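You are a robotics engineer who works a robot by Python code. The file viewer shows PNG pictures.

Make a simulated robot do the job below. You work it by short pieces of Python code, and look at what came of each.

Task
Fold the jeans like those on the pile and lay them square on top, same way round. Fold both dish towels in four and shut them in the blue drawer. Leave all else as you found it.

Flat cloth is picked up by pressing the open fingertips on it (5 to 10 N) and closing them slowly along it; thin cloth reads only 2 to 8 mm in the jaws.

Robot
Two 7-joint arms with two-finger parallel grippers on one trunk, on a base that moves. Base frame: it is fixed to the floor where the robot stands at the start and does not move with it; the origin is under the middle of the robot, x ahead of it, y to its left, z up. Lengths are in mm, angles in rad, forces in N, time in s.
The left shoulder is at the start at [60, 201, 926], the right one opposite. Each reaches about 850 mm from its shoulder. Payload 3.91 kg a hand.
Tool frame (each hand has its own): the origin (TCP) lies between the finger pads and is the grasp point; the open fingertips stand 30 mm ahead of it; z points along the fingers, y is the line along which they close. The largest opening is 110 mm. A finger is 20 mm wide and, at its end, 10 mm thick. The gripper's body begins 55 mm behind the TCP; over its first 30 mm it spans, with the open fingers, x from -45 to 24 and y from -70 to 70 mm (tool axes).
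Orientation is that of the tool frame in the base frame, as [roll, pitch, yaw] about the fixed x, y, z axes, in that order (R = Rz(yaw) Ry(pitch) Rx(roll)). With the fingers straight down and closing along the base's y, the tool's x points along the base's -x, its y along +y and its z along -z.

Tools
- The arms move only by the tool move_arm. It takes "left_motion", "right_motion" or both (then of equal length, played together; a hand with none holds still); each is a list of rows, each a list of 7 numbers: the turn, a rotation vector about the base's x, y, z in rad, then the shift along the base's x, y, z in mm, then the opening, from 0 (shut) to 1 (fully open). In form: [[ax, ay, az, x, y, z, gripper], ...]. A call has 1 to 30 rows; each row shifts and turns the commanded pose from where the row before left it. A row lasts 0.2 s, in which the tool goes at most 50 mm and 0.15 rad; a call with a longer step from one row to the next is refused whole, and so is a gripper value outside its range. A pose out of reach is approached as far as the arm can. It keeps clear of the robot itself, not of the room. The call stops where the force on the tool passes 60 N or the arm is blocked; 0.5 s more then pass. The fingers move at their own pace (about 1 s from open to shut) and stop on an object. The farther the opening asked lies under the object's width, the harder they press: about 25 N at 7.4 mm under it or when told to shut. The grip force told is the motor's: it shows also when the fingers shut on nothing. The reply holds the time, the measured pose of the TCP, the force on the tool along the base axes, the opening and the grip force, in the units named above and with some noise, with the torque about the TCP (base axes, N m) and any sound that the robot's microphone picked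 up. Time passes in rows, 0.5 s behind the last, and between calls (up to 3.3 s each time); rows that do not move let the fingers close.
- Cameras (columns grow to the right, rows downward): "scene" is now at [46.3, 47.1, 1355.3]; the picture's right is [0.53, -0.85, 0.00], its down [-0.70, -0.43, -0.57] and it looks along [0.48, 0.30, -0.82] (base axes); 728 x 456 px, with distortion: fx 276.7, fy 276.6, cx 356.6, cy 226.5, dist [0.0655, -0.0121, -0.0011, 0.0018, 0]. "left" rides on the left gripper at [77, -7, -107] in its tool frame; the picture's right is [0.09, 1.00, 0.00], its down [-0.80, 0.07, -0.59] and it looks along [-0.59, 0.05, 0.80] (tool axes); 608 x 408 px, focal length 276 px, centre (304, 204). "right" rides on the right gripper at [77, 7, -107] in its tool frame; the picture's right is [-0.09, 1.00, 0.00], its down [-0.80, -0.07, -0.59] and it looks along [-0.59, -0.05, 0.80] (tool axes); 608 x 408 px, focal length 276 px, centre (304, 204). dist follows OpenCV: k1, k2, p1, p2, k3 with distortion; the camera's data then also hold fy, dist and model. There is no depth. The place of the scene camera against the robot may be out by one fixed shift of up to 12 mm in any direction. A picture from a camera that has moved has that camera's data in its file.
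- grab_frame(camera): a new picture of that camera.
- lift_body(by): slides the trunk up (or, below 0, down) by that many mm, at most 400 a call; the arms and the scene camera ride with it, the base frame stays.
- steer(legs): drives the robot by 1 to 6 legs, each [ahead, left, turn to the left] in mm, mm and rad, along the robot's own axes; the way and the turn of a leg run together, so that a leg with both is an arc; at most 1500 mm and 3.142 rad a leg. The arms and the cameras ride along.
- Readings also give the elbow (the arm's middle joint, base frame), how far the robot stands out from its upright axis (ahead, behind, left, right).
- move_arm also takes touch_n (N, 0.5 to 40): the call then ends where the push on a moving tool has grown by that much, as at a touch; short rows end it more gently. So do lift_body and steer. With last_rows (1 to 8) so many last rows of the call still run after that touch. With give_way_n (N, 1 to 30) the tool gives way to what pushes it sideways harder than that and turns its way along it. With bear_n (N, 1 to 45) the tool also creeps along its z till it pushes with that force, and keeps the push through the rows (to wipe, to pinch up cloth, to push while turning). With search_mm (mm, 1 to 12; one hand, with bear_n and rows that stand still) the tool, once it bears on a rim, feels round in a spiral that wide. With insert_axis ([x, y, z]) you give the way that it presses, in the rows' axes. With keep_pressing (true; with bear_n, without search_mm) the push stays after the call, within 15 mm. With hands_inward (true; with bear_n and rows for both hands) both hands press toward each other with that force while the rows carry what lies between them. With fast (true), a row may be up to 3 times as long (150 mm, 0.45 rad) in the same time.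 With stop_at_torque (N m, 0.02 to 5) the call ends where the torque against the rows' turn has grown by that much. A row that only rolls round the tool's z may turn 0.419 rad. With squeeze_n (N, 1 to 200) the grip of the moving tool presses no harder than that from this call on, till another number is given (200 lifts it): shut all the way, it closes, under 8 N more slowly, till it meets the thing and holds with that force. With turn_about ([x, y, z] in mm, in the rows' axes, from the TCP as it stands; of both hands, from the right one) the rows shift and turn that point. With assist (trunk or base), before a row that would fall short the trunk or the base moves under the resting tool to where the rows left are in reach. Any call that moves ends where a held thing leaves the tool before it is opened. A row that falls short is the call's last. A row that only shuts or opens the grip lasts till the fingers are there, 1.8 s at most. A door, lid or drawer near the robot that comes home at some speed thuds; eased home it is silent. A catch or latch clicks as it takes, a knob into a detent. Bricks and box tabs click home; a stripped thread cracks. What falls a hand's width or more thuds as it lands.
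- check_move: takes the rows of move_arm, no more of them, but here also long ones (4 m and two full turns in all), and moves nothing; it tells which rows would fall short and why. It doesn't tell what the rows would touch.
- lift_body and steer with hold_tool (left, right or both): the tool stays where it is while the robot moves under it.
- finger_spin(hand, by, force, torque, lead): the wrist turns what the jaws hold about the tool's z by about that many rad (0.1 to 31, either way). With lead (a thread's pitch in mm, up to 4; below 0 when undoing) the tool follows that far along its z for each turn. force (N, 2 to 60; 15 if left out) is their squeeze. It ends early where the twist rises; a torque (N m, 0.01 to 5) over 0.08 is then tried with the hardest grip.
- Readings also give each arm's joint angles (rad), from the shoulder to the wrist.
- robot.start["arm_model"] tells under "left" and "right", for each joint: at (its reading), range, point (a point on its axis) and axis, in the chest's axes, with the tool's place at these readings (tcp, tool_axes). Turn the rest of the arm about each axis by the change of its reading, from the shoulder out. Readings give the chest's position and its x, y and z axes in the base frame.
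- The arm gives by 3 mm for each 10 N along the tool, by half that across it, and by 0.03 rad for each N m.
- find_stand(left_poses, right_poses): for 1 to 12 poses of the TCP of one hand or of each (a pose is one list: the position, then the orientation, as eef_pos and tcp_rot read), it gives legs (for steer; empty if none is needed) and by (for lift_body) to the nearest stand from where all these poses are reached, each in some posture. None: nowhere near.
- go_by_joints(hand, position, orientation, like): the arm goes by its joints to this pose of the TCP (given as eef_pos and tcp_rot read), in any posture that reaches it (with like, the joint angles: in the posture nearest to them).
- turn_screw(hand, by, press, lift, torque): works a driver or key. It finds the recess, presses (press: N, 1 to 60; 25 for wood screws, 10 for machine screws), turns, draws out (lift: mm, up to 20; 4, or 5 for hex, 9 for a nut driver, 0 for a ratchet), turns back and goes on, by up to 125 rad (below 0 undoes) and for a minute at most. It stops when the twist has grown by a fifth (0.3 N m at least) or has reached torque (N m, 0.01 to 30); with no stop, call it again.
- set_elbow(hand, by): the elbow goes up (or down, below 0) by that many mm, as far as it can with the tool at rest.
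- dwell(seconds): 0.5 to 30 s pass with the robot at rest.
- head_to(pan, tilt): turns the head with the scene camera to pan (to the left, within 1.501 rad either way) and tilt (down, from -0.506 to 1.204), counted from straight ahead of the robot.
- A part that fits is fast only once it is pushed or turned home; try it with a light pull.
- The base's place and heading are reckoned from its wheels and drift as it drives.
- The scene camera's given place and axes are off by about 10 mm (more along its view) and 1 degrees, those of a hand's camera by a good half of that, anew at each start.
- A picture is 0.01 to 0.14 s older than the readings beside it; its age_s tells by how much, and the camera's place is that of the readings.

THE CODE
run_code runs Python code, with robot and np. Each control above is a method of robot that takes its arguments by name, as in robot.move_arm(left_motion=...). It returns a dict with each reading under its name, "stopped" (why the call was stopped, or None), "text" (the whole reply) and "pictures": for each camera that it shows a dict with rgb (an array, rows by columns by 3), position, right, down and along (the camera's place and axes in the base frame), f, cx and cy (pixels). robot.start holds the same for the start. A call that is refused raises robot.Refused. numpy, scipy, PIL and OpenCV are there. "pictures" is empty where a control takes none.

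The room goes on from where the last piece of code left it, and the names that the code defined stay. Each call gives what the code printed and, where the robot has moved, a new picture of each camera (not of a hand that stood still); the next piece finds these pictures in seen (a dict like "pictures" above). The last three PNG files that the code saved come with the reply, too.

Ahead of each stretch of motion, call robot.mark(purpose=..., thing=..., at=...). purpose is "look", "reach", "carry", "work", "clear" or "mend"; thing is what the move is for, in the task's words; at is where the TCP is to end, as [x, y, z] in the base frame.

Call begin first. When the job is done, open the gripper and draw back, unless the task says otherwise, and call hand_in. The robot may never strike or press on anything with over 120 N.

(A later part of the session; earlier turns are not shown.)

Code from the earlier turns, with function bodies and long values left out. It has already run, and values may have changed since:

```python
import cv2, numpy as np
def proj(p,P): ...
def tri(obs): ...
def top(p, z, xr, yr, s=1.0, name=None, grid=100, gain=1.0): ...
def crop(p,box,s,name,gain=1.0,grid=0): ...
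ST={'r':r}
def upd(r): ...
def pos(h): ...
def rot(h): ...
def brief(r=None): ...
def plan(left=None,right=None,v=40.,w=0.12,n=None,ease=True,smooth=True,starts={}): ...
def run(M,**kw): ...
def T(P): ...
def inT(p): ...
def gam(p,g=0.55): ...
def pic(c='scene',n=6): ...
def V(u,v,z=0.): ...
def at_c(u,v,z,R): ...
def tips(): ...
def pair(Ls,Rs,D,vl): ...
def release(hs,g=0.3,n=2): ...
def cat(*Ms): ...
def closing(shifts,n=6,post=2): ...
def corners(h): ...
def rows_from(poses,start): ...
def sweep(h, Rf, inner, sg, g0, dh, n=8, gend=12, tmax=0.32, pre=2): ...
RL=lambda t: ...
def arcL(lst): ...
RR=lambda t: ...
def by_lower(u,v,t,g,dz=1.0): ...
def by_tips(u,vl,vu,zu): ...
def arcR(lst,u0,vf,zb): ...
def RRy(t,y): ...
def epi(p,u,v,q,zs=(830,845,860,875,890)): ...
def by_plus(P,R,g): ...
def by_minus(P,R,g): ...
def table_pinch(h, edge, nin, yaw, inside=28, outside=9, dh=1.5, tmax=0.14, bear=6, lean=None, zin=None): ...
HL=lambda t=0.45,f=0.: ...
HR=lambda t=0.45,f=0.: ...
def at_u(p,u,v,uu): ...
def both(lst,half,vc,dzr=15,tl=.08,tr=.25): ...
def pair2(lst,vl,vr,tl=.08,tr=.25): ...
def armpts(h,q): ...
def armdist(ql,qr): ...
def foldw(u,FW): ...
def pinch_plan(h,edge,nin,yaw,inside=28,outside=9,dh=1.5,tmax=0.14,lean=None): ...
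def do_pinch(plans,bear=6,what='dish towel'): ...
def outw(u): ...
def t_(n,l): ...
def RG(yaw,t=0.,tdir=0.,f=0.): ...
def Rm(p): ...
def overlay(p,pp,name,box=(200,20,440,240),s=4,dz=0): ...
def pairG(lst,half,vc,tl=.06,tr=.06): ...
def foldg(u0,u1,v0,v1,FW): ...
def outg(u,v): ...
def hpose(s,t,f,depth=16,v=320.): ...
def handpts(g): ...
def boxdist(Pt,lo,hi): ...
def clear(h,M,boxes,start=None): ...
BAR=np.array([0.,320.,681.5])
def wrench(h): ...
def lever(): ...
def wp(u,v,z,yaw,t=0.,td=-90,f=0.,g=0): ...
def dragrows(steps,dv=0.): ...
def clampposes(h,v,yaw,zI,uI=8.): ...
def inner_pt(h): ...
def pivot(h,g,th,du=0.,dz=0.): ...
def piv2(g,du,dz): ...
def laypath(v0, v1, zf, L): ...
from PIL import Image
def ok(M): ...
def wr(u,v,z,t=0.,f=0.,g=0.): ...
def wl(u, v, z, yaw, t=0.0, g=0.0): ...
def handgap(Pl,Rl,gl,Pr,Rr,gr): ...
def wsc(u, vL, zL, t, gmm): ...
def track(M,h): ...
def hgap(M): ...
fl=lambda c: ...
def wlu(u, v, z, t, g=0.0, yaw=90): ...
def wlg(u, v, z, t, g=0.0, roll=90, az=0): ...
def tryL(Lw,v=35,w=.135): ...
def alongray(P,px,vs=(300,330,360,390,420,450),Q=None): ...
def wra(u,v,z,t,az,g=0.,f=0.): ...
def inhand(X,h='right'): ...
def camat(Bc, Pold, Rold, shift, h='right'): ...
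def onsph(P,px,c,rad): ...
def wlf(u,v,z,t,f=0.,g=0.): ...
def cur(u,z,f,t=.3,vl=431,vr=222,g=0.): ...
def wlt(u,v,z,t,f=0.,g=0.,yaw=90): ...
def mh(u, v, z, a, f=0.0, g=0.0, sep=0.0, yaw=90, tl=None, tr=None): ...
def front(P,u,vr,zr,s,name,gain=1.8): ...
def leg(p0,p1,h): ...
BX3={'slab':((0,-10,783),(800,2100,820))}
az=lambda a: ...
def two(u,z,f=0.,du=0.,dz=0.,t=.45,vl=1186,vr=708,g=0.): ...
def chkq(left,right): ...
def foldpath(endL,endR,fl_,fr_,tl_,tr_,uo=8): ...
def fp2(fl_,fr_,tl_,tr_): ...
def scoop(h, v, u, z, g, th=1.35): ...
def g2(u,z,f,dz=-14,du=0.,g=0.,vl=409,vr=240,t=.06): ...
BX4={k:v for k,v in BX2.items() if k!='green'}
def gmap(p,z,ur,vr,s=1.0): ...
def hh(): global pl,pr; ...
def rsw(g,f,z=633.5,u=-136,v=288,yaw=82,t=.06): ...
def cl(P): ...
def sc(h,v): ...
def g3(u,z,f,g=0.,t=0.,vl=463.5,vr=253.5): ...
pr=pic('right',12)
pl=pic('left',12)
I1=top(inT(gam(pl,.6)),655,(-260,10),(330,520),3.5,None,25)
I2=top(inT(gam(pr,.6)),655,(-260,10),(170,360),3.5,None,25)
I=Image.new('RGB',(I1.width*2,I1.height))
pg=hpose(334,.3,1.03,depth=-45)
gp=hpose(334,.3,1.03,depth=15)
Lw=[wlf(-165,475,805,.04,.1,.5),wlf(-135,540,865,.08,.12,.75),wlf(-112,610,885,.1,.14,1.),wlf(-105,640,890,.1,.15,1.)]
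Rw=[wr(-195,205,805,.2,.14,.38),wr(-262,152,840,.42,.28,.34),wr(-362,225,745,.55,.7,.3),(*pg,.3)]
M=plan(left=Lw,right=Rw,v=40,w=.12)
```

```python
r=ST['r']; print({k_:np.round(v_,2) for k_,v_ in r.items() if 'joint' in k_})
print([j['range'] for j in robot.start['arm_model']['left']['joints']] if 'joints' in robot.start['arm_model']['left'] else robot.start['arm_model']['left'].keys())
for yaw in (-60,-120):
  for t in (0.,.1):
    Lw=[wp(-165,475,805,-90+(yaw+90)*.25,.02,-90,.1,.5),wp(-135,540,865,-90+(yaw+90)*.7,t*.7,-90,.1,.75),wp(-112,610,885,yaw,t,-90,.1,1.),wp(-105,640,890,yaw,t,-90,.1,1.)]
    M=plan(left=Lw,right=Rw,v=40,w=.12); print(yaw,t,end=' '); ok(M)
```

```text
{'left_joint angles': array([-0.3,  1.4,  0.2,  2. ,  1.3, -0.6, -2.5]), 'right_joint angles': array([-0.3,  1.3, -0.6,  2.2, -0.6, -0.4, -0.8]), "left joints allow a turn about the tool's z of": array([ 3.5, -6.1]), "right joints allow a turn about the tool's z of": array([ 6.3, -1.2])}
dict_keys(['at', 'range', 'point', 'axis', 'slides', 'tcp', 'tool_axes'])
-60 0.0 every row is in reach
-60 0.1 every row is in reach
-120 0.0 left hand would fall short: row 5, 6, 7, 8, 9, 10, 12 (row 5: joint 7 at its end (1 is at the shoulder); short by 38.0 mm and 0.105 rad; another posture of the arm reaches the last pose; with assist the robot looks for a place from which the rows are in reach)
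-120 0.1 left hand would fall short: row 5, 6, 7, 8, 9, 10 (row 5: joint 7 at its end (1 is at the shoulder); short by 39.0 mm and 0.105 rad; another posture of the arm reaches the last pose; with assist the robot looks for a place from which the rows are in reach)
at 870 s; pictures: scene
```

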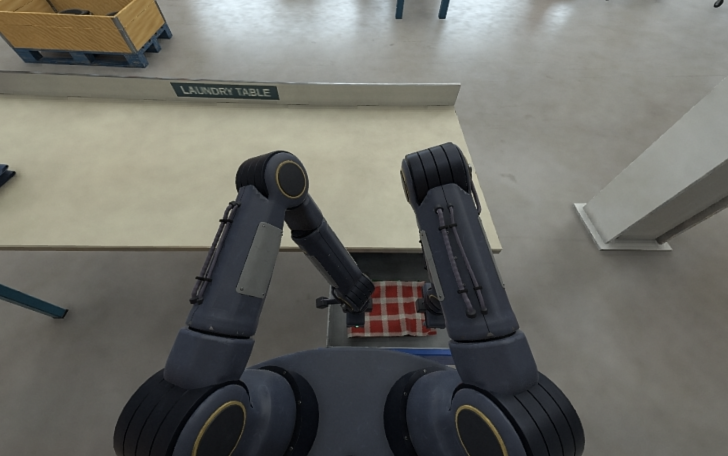

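```python
yaw,t=-60,.1
Lw=[wp(-165,475,805,-90+(yaw+90)*.25,.02,-90,.1,.5),wp(-135,540,865,-90+(yaw+90)*.7,t*.7,-90,.1,.75),wp(-112,610,885,yaw,t,-90,.1,1.),wp(-105,640,890,yaw,t,-90,.1,1.)]
M=plan(left=Lw,right=Rw,v=40,w=.12)
print(clear('left',M,BX4))
if ok(M):
    robot.mark(purpose='reach',thing='blue drawer handle',at=[float(x) for x in gp[0]])
    r=run(M); brief(); tips(); hh(); ps=pic('scene',8); crop(gam(ps,.8),(320,240,500,375),6,'c.png',grid=20)
```

```text
{'slab': np.float64(85.5), 'leg': np.float64(368.5), 'panel': np.float64(52.8), 'bar': np.float64(133.8), 'wallR': np.float64(304.8), 'wallL': np.float64(62.9), 'apron': np.float64(130.3), 'floor': np.float64(119.0), 'chest': np.float64(51.8)}
every row is in reach
t 874.5 stopped: None | base [-51.3, 510.7, -0.039] chest z 1144.0
  left [350.1, 664.2, 918.7] [3.103, 0.138, 2.047] F [-0.7, -0.7, -0.3] gap 108.2 g 0.0 elb [222.1, 962.0, 1221.0]
  right [50.5, 334.3, 718.8] [-2.086, 0.157, -1.36] F [-0.1, 0.2, 0.2] gap 33.9 g 0.0 elb [-10.0, 24.0, 954.0]
  >> left joints allow a turn about the tool's z of [0.0, -5.934]
  >> right joints allow a turn about the tool's z of [5.411, -0.524]
left tip [-106.5  637.2  889. ] gap 108.2 g 0.0 F [-0.7, -0.7, -0.3]
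right tip [-370.5  307.   704.2] gap 33.9 g 0.0 F [-0.1, 0.2, 0.2]
at 874 s; pictures: scene, right, left, h.png, c.png
```

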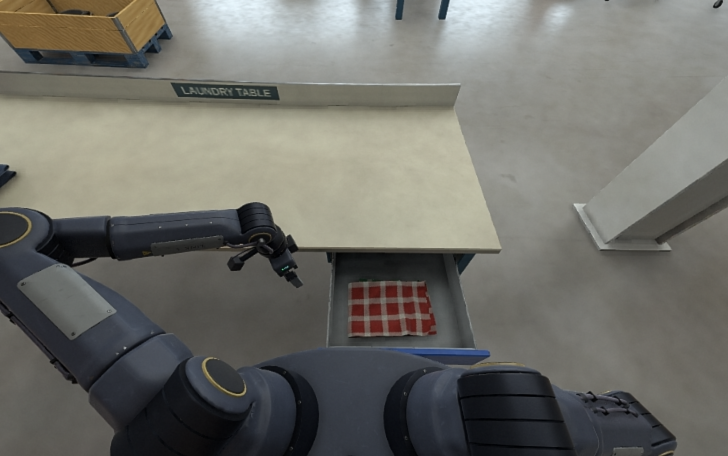

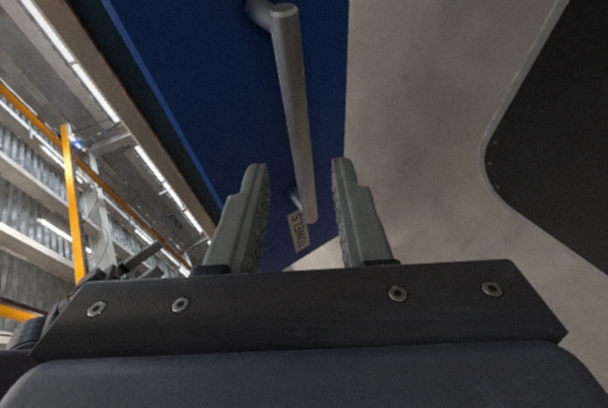

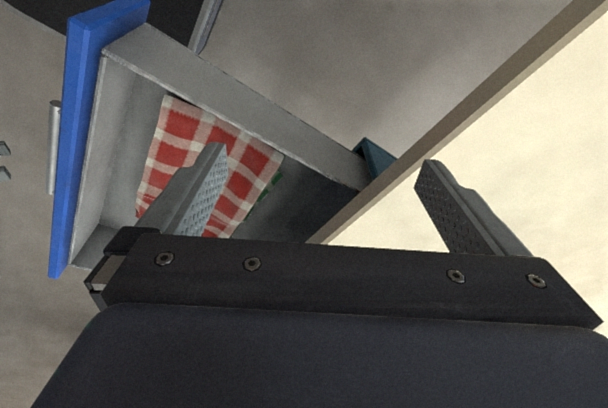

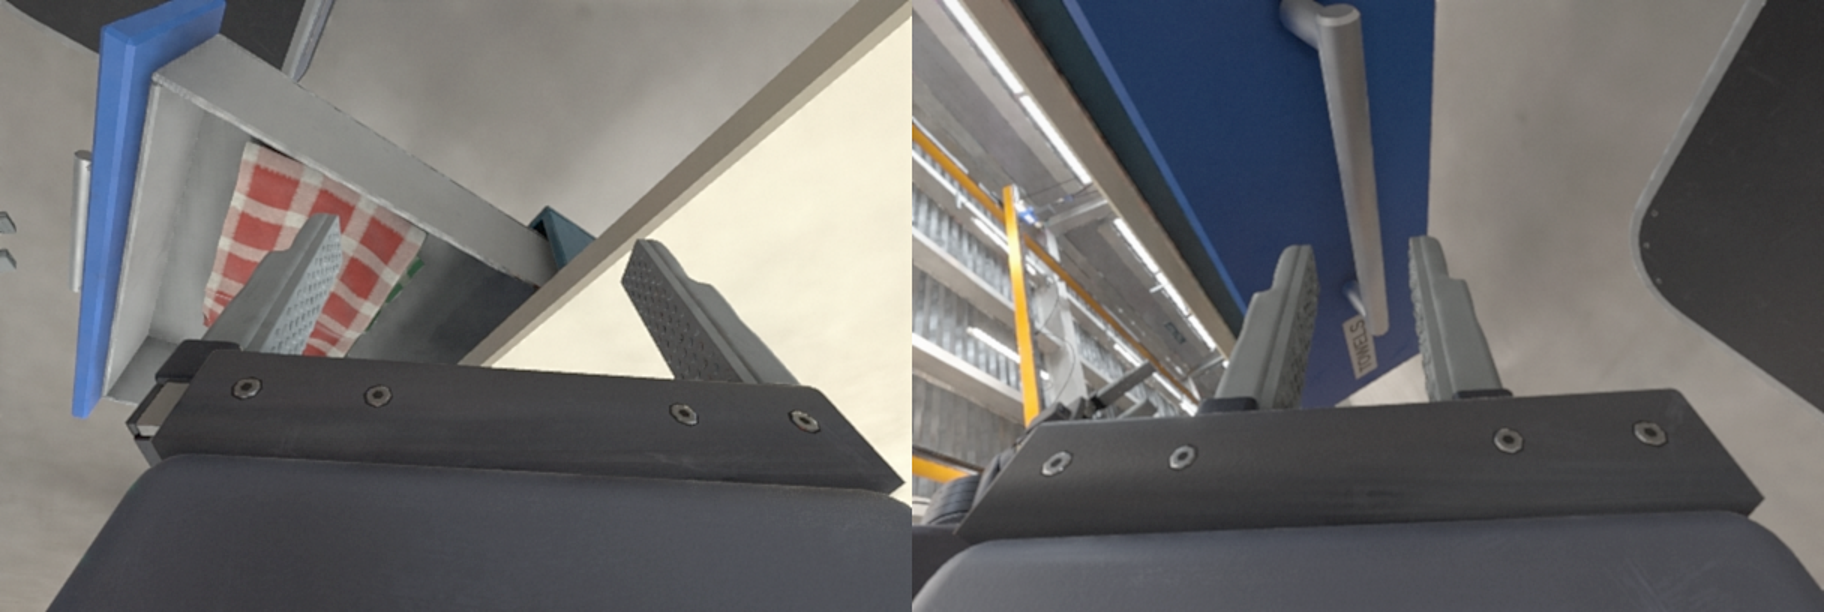

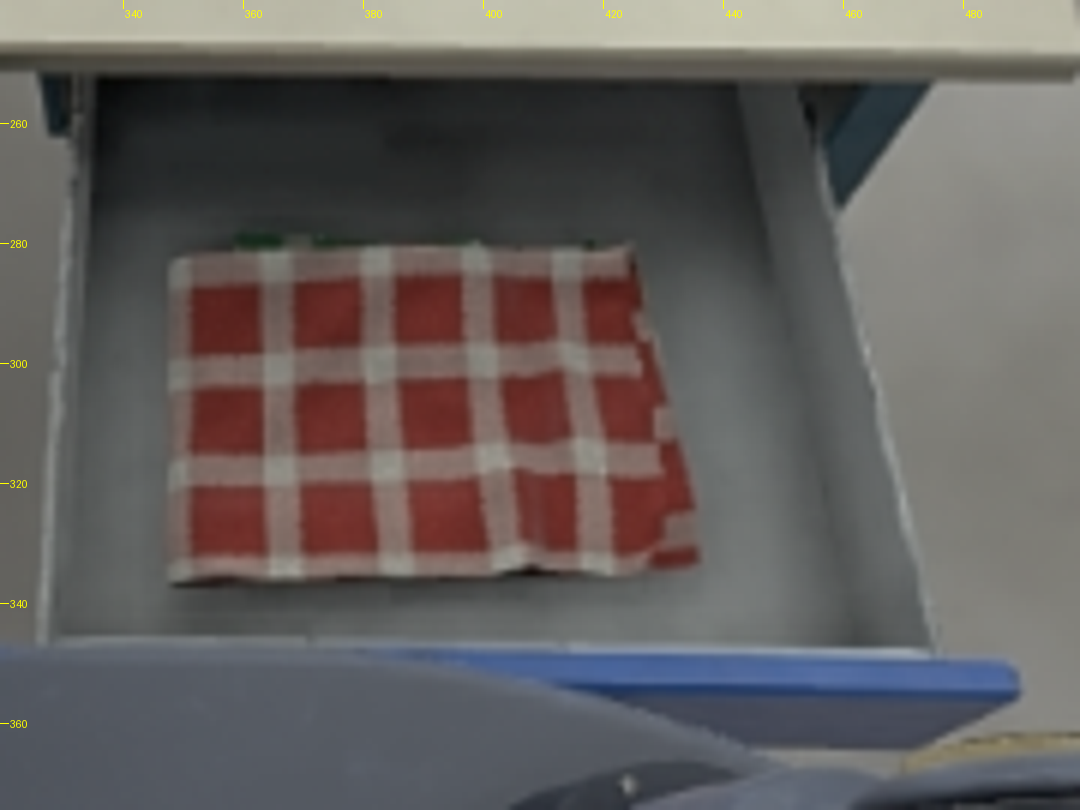

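```python
Rc=inT(pic('right',6)); Lc=inT(pic('left',6))
print(tri([(Rc,284,9),(Lc,51,193)]),tri([(Rc,314,221),(Lc,55,104)]))
print(proj(Rc,np.array([[-334,236,681.5],[-334,320,681.5],[-334,412,681.5]])))
gp=hpose(334,.3,1.03,depth=12)
M=plan(right=[(*gp,.3)],v=16)
M['right_motion']+=[[0]*7]
M2=plan(right=[(*hpose(0,.3,1.03,depth=12),0)],starts={'right':(*gp,0)},v=22)
MM=cat(M,M2); print(len(MM['right_motion'])); ok(MM)
```

```text
(array([-328.6,  241.3,  682. ]), [3.0049136231007516, 3.0049136231006743]) (array([-335.1,  412.4,  680.4]), [3.39941405792581, 3.399414057925934])
[[283.4  -6.6]
 [301.4 142.6]
 [310.5 217.5]]
24
every row is in reach
at 874 s; pictures: scene
```

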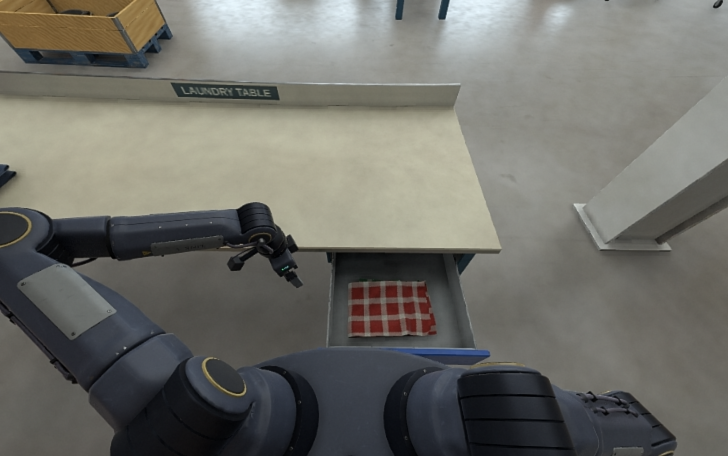

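```python
r=run(M); brief(); tips()
```

```text
t 876.7 stopped: None | base [-51.2, 510.7, -0.039] chest z 1144.0
  left [350.3, 664.5, 918.4] [3.105, 0.138, 2.047] F [-0.7, -1.1, -0.4] gap 108.2 g 0.1 elb [222.1, 962.0, 1221.0]
  right [98.5, 349.3, 691.5] [-2.082, 0.15, -1.353] F [2.6, -0.4, 3.8] gap 13.8 g 25.1 elb [14.0, 35.0, 939.0]
  >> right joints allow a turn about the tool's z of [5.585, -0.698]
left tip [-106.3  637.5  888.7] gap 108.2 g 0.1 F [-0.7, -1.1, -0.4]
right tip [-323.2  324.   677. ] gap 13.8 g 25.1 F [2.6, -0.4, 3.8]
at 877 s; pictures: scene, right
```

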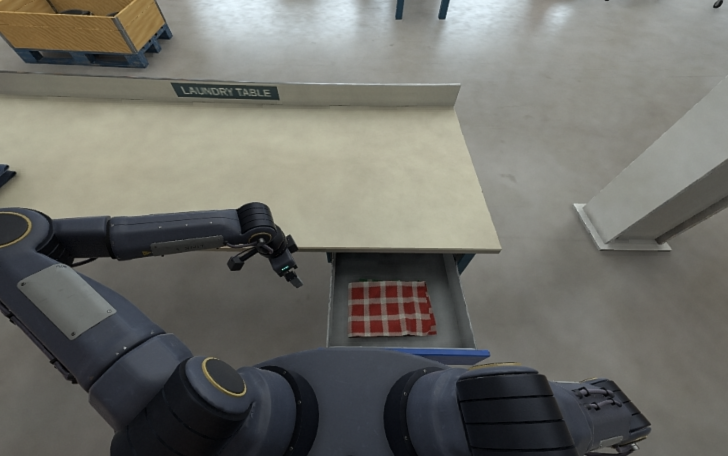

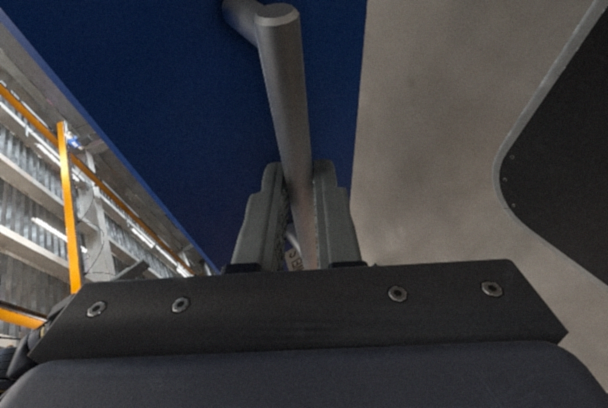

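```python
sp=np.array([.25,.5,.75]+[1]*13+[.8,.6,.4,.25]); st=308*sp/sp.sum()
M={'right_motion':[[0,0,0,*map(float,V(s,0,0)),0] for s in st]}
print(st.round(0),clear('right',M,BX3))
if ok(M):
    robot.mark(purpose='work',thing='blue drawer',at=[float(x) for x in pos('right')+V(334,0,0)])
    r=run(M,give_way_n=10); brief(); tips(); print([l for l in r['text'].split('\n') if 'sound' in l.lower() or 'thud' in l.lower()])
```

```text
[ 5.  9. 14. 19. 19. 19. 19. 19. 19. 19. 19. 19. 19. 19. 19. 19. 15. 11.  7.  5.] {'slab': np.float64(44.5)}
every row is in reach
t 881.1 stopped: None | base [-51.3, 510.7, -0.039] chest z 1144.0
  left [350.2, 664.6, 918.6] [3.105, 0.138, 2.047] F [-0.6, -0.7, -0.5] gap 108.2 g 0.0 elb [222.0, 962.0, 1222.0]
  right [402.5, 337.2, 691.4] [-2.089, 0.154, -1.347] F [-6.5, 0.8, 6.1] gap 13.8 g 24.8 elb [190.0, 60.0, 1007.0]
  >> right joints allow a turn about the tool's z of [6.283, -2.094]
left tip [-106.4  637.6  888.9] gap 108.2 g 0.0 F [-0.6, -0.7, -0.5]
right tip [-19.1 324.7 676.7] gap 13.8 g 24.8 F [-6.5, 0.8, 6.1]
[]
at 881 s; pictures: scene, right
```

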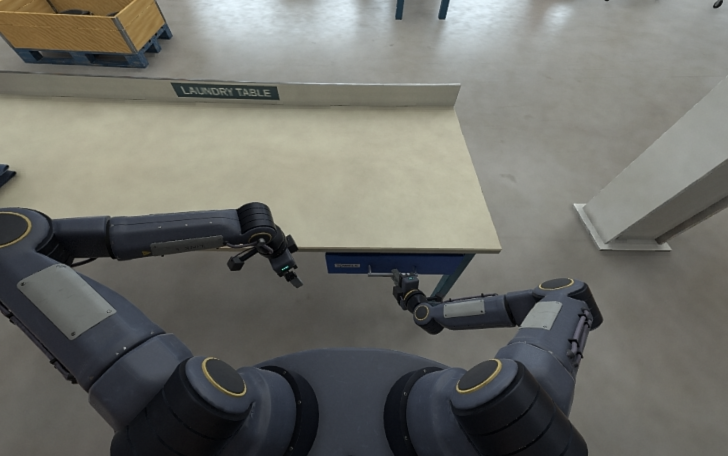

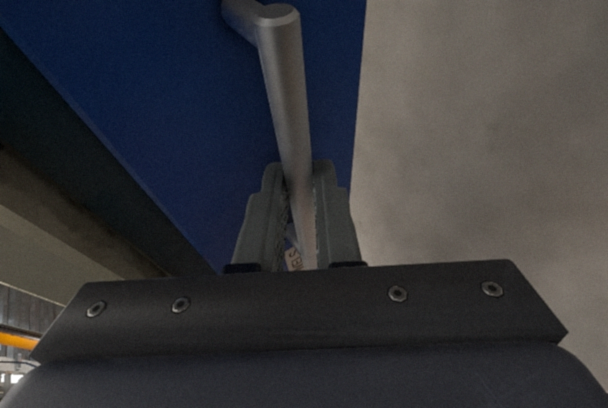

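```python
M={'right_motion':[[0,0,0,*map(float,V(s,0,0)),0] for s in [4,4,4,4,4,3,3,2,2,2,2,2,2,2]]}
r=run(M,touch_n=10); brief(); tips(); print(r['text'][-500:])
```

```text
t 884.1 stopped: stopped in row 13 (right hand): the force on the tool changed by as much as was asked; the commanded pose now lies on the row's line, as far along as the tool got | base [-51.1, 510.7, -0.039] chest z 1143.8
  left [350.3, 664.8, 918.7] [3.105, 0.138, 2.047] F [-1.0, -0.8, -0.5] gap 108.2 g 0.0 elb [222.0, 963.0, 1218.0]
  right [432.6, 335.9, 691.4] [-2.093, 0.157, -1.346] F [-2.1, 1.4, 2.6] gap 13.8 g 24.4 elb [202.0, 67.0, 1013.0]
  >> right joints allow a turn about the tool's z of [6.283, -2.094]
  >> heard click
  >> stopped in row 13 (right hand) the force on the tool changed by as much as was asked; the commanded pose now lies on the row's line, as far along as the tool got
left tip [-106.3  637.8  889. ] gap 108.2 g 0.0 F [-1.0, -0.8, -0.5]
right tip [ 10.9 324.7 676.6] gap 13.8 g 24.4 F [-2.1, 1.4, 2.6]
t the tool's z of: [6.283, -2.094]
trunk travel left (down, up): [-589.0, 1.0]
robot x, y, heading: [-51.1, 510.7, -0.039]
stands out: [530.0, 290.0, 540.0, 510.0]
chest position: [-51.0, 507.2, 1143.8]
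chest axes: [[0.9992, -0.0398, -0.0016], [0.0398, 0.9992, -0.0002], [0.0016, 0.0002, 1.0]]
head pan, tilt: [0.002, 0.949]
heard: click
stopped in row 13 (right hand): the force on the tool changed by as much as was asked; the commanded pose now lies on the row's line, as far along as the tool got
at 884 s; pictures: scene, right
```

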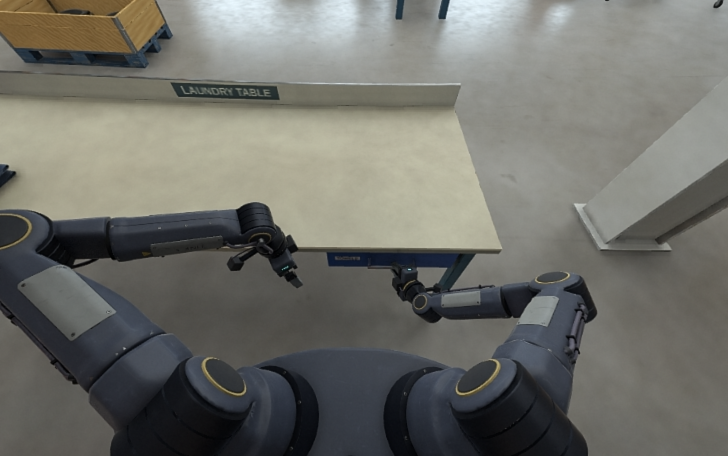

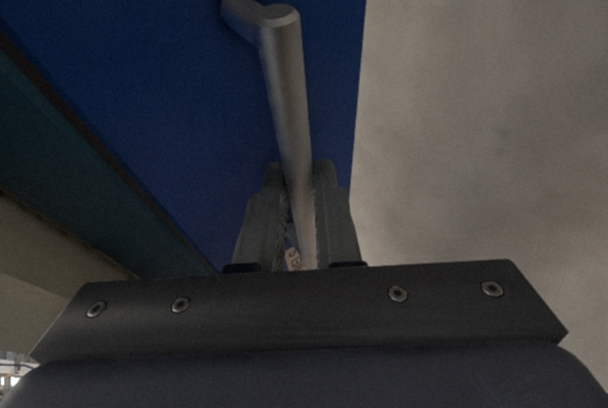

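```python
P0,R0=pos('right'),rot('right'); z=R0.as_matrix()[:,2]
A=release(['right'],.32,n=1)
Rw=[(P0-50*z,R0,.34),(P0-110*z+V(0,-10,10),R0,.7),(*wr(-135,250,790,.3,.85)[:2],1.)]
M=cat(A,plan(right=Rw,v=30))
print(np.round(M['right_motion'],2),clear('right',M,BX3))
if ok(M):
    robot.mark(purpose='clear',thing='blue drawer',at=[float(x) for x in Rw[-1][0]])
    r=run(M); brief(); tips(); ps=pic('scene',10); crop(gam(ps,.7),(300,225,520,320),6,'c.png',grid=20)
```

```text
[[  0.    0.    0.    0.    0.    0.    0.3]
 [  0.    0.    0.  -13.2  -3.7   7.2   0.3]
 [  0.    0.    0.  -21.6  -7.2  13.    0.3]
 [  0.    0.    0.  -23.6 -10.5  16.6   0.5]
 [  0.    0.    0.  -22.1 -12.2  17.9   0.6]
 [  0.    0.   -0.  -21.5 -11.5  18.8   0.8]
 [  0.    0.1  -0.  -20.9 -11.   19.8   0.9]
 [  0.    0.1  -0.  -15.2  -8.1  15.6   0.9]
 [  0.    0.   -0.   -7.9  -4.2   8.5   1. ]] {'slab': np.float64(18.0)}
every row is in reach
t 887.0 stopped: None | base [-51.3, 510.7, -0.039] chest z 1146.7
  left [350.3, 664.2, 918.7] [3.105, 0.138, 2.047] F [-0.8, -0.6, -0.7] gap 108.2 g 0.2 elb [222.0, 963.0, 1219.0]
  right [286.2, 266.1, 807.2] [-2.267, 0.187, -1.384] F [0.0, 0.3, 0.2] gap 109.4 g 0.0 elb [127.0, -9.0, 1155.0]
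  >> right joints allow a turn about the tool's z of [6.283, -2.269]
left tip [-106.3  637.2  889. ] gap 108.2 g 0.2 F [-0.8, -0.6, -0.7]
right tip [-135.3  248.5  788.3] gap 109.4 g 0.0 F [0.0, 0.3, 0.2]
at 887 s; pictures: scene, right, c.png
```

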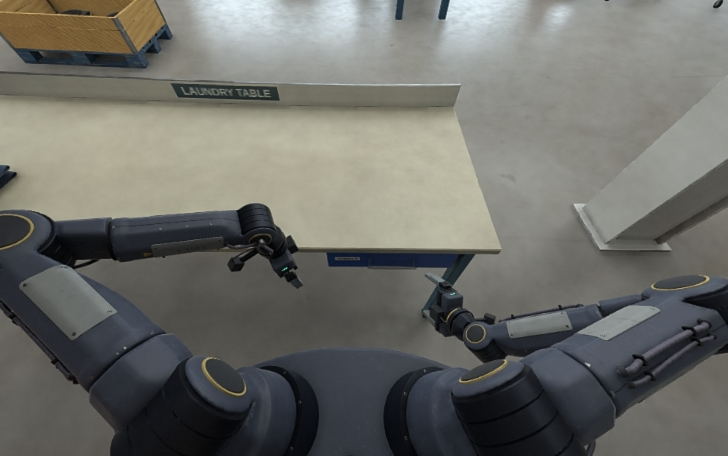

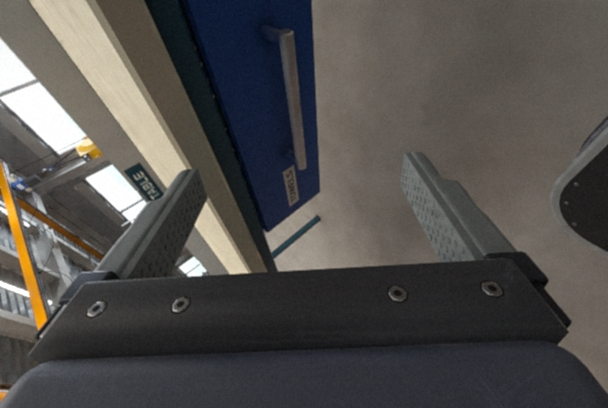

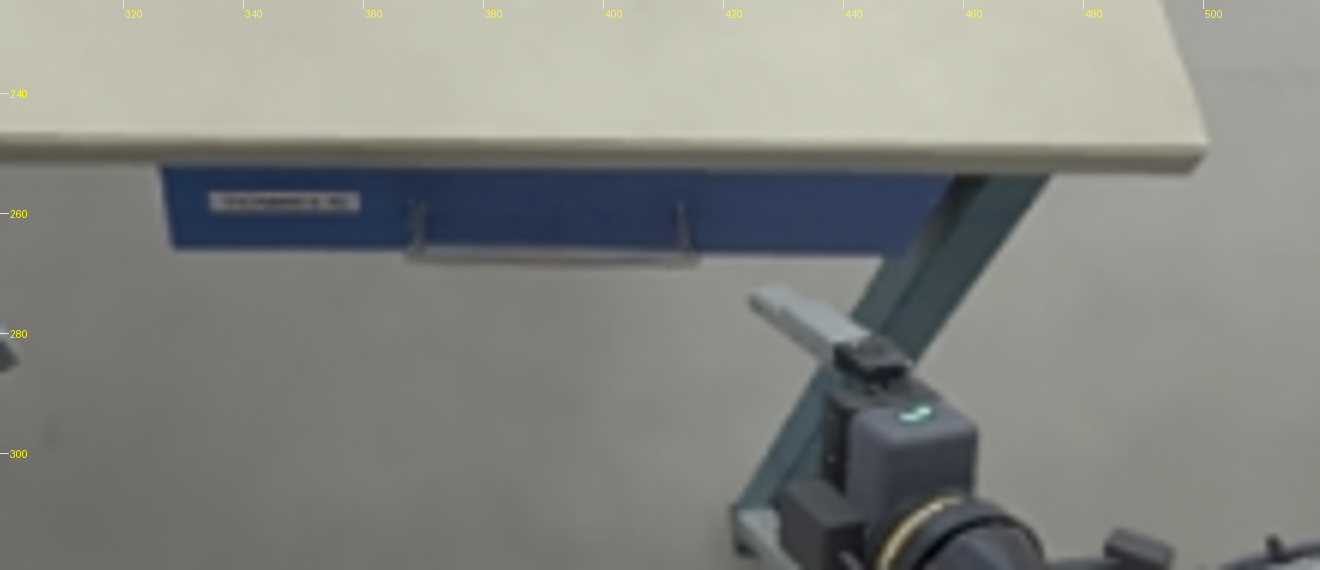

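```python
Rc=inT(pic('right',8)); Sc=inT(ps)
print('bar ends',tri([(Rc,286,31),(Sc,416,267.5)]),tri([(Rc,301,169),(Sc,366.5,266.8)]))
robot.mark(purpose='look',thing='jeans on the pile',at=[float(x) for x in pos('left')])
r=upd(robot.head_to(pan=0.75,tilt=0.62))
p2=pic('scene',10)
top(inT(gam(p2,.7)),880,(-50,650),(1450,2200),1.4,'t.png',100)
uv=proj(inT(p2),np.array([[250,1830,870.]]))[0].astype(int); print(uv)
crop(gam(p2,.7),(uv[0]-100,uv[1]-70,uv[0]+100,uv[1]+70),6,'c.png')
```

```text
bar ends (array([  0.9, 242.3, 680.1]), [0.5852782858965687, 0.5852782858966541]) (array([  0.4, 419.8, 681.7]), [0.009626942773615324, 0.009626942773617482])
[272 184]
at 888 s; pictures: scene, t.png, c.png
```

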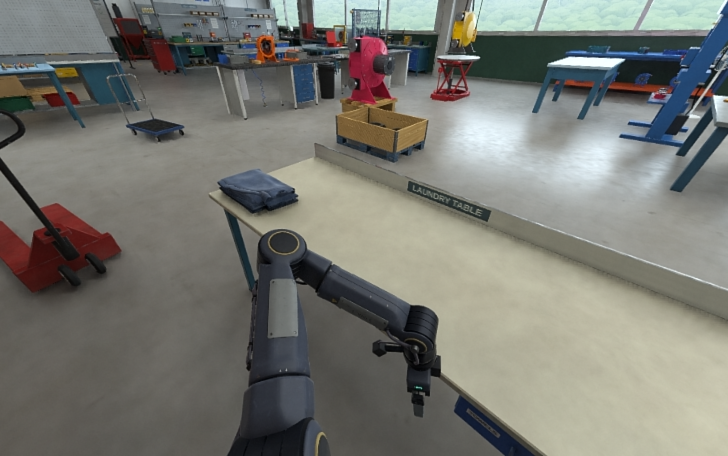

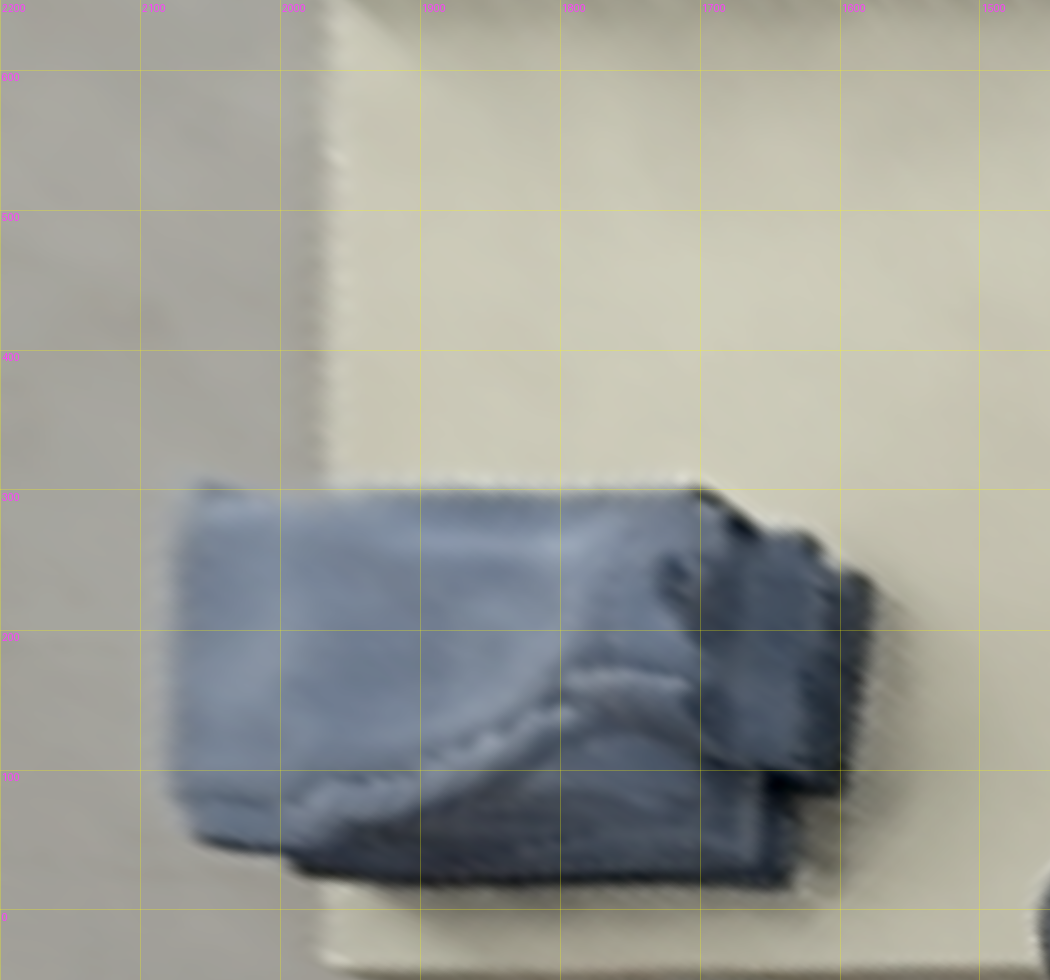

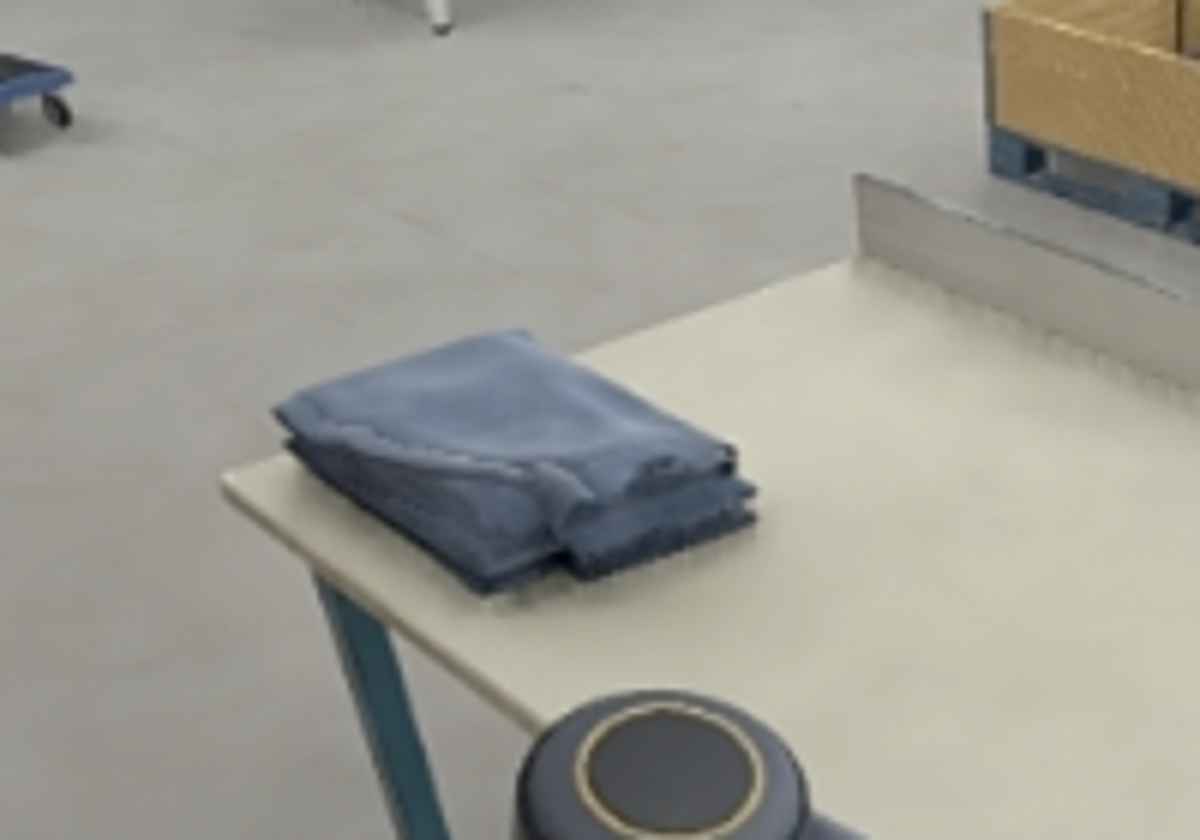

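Request:
hand_in()

```text
Handed in.
```

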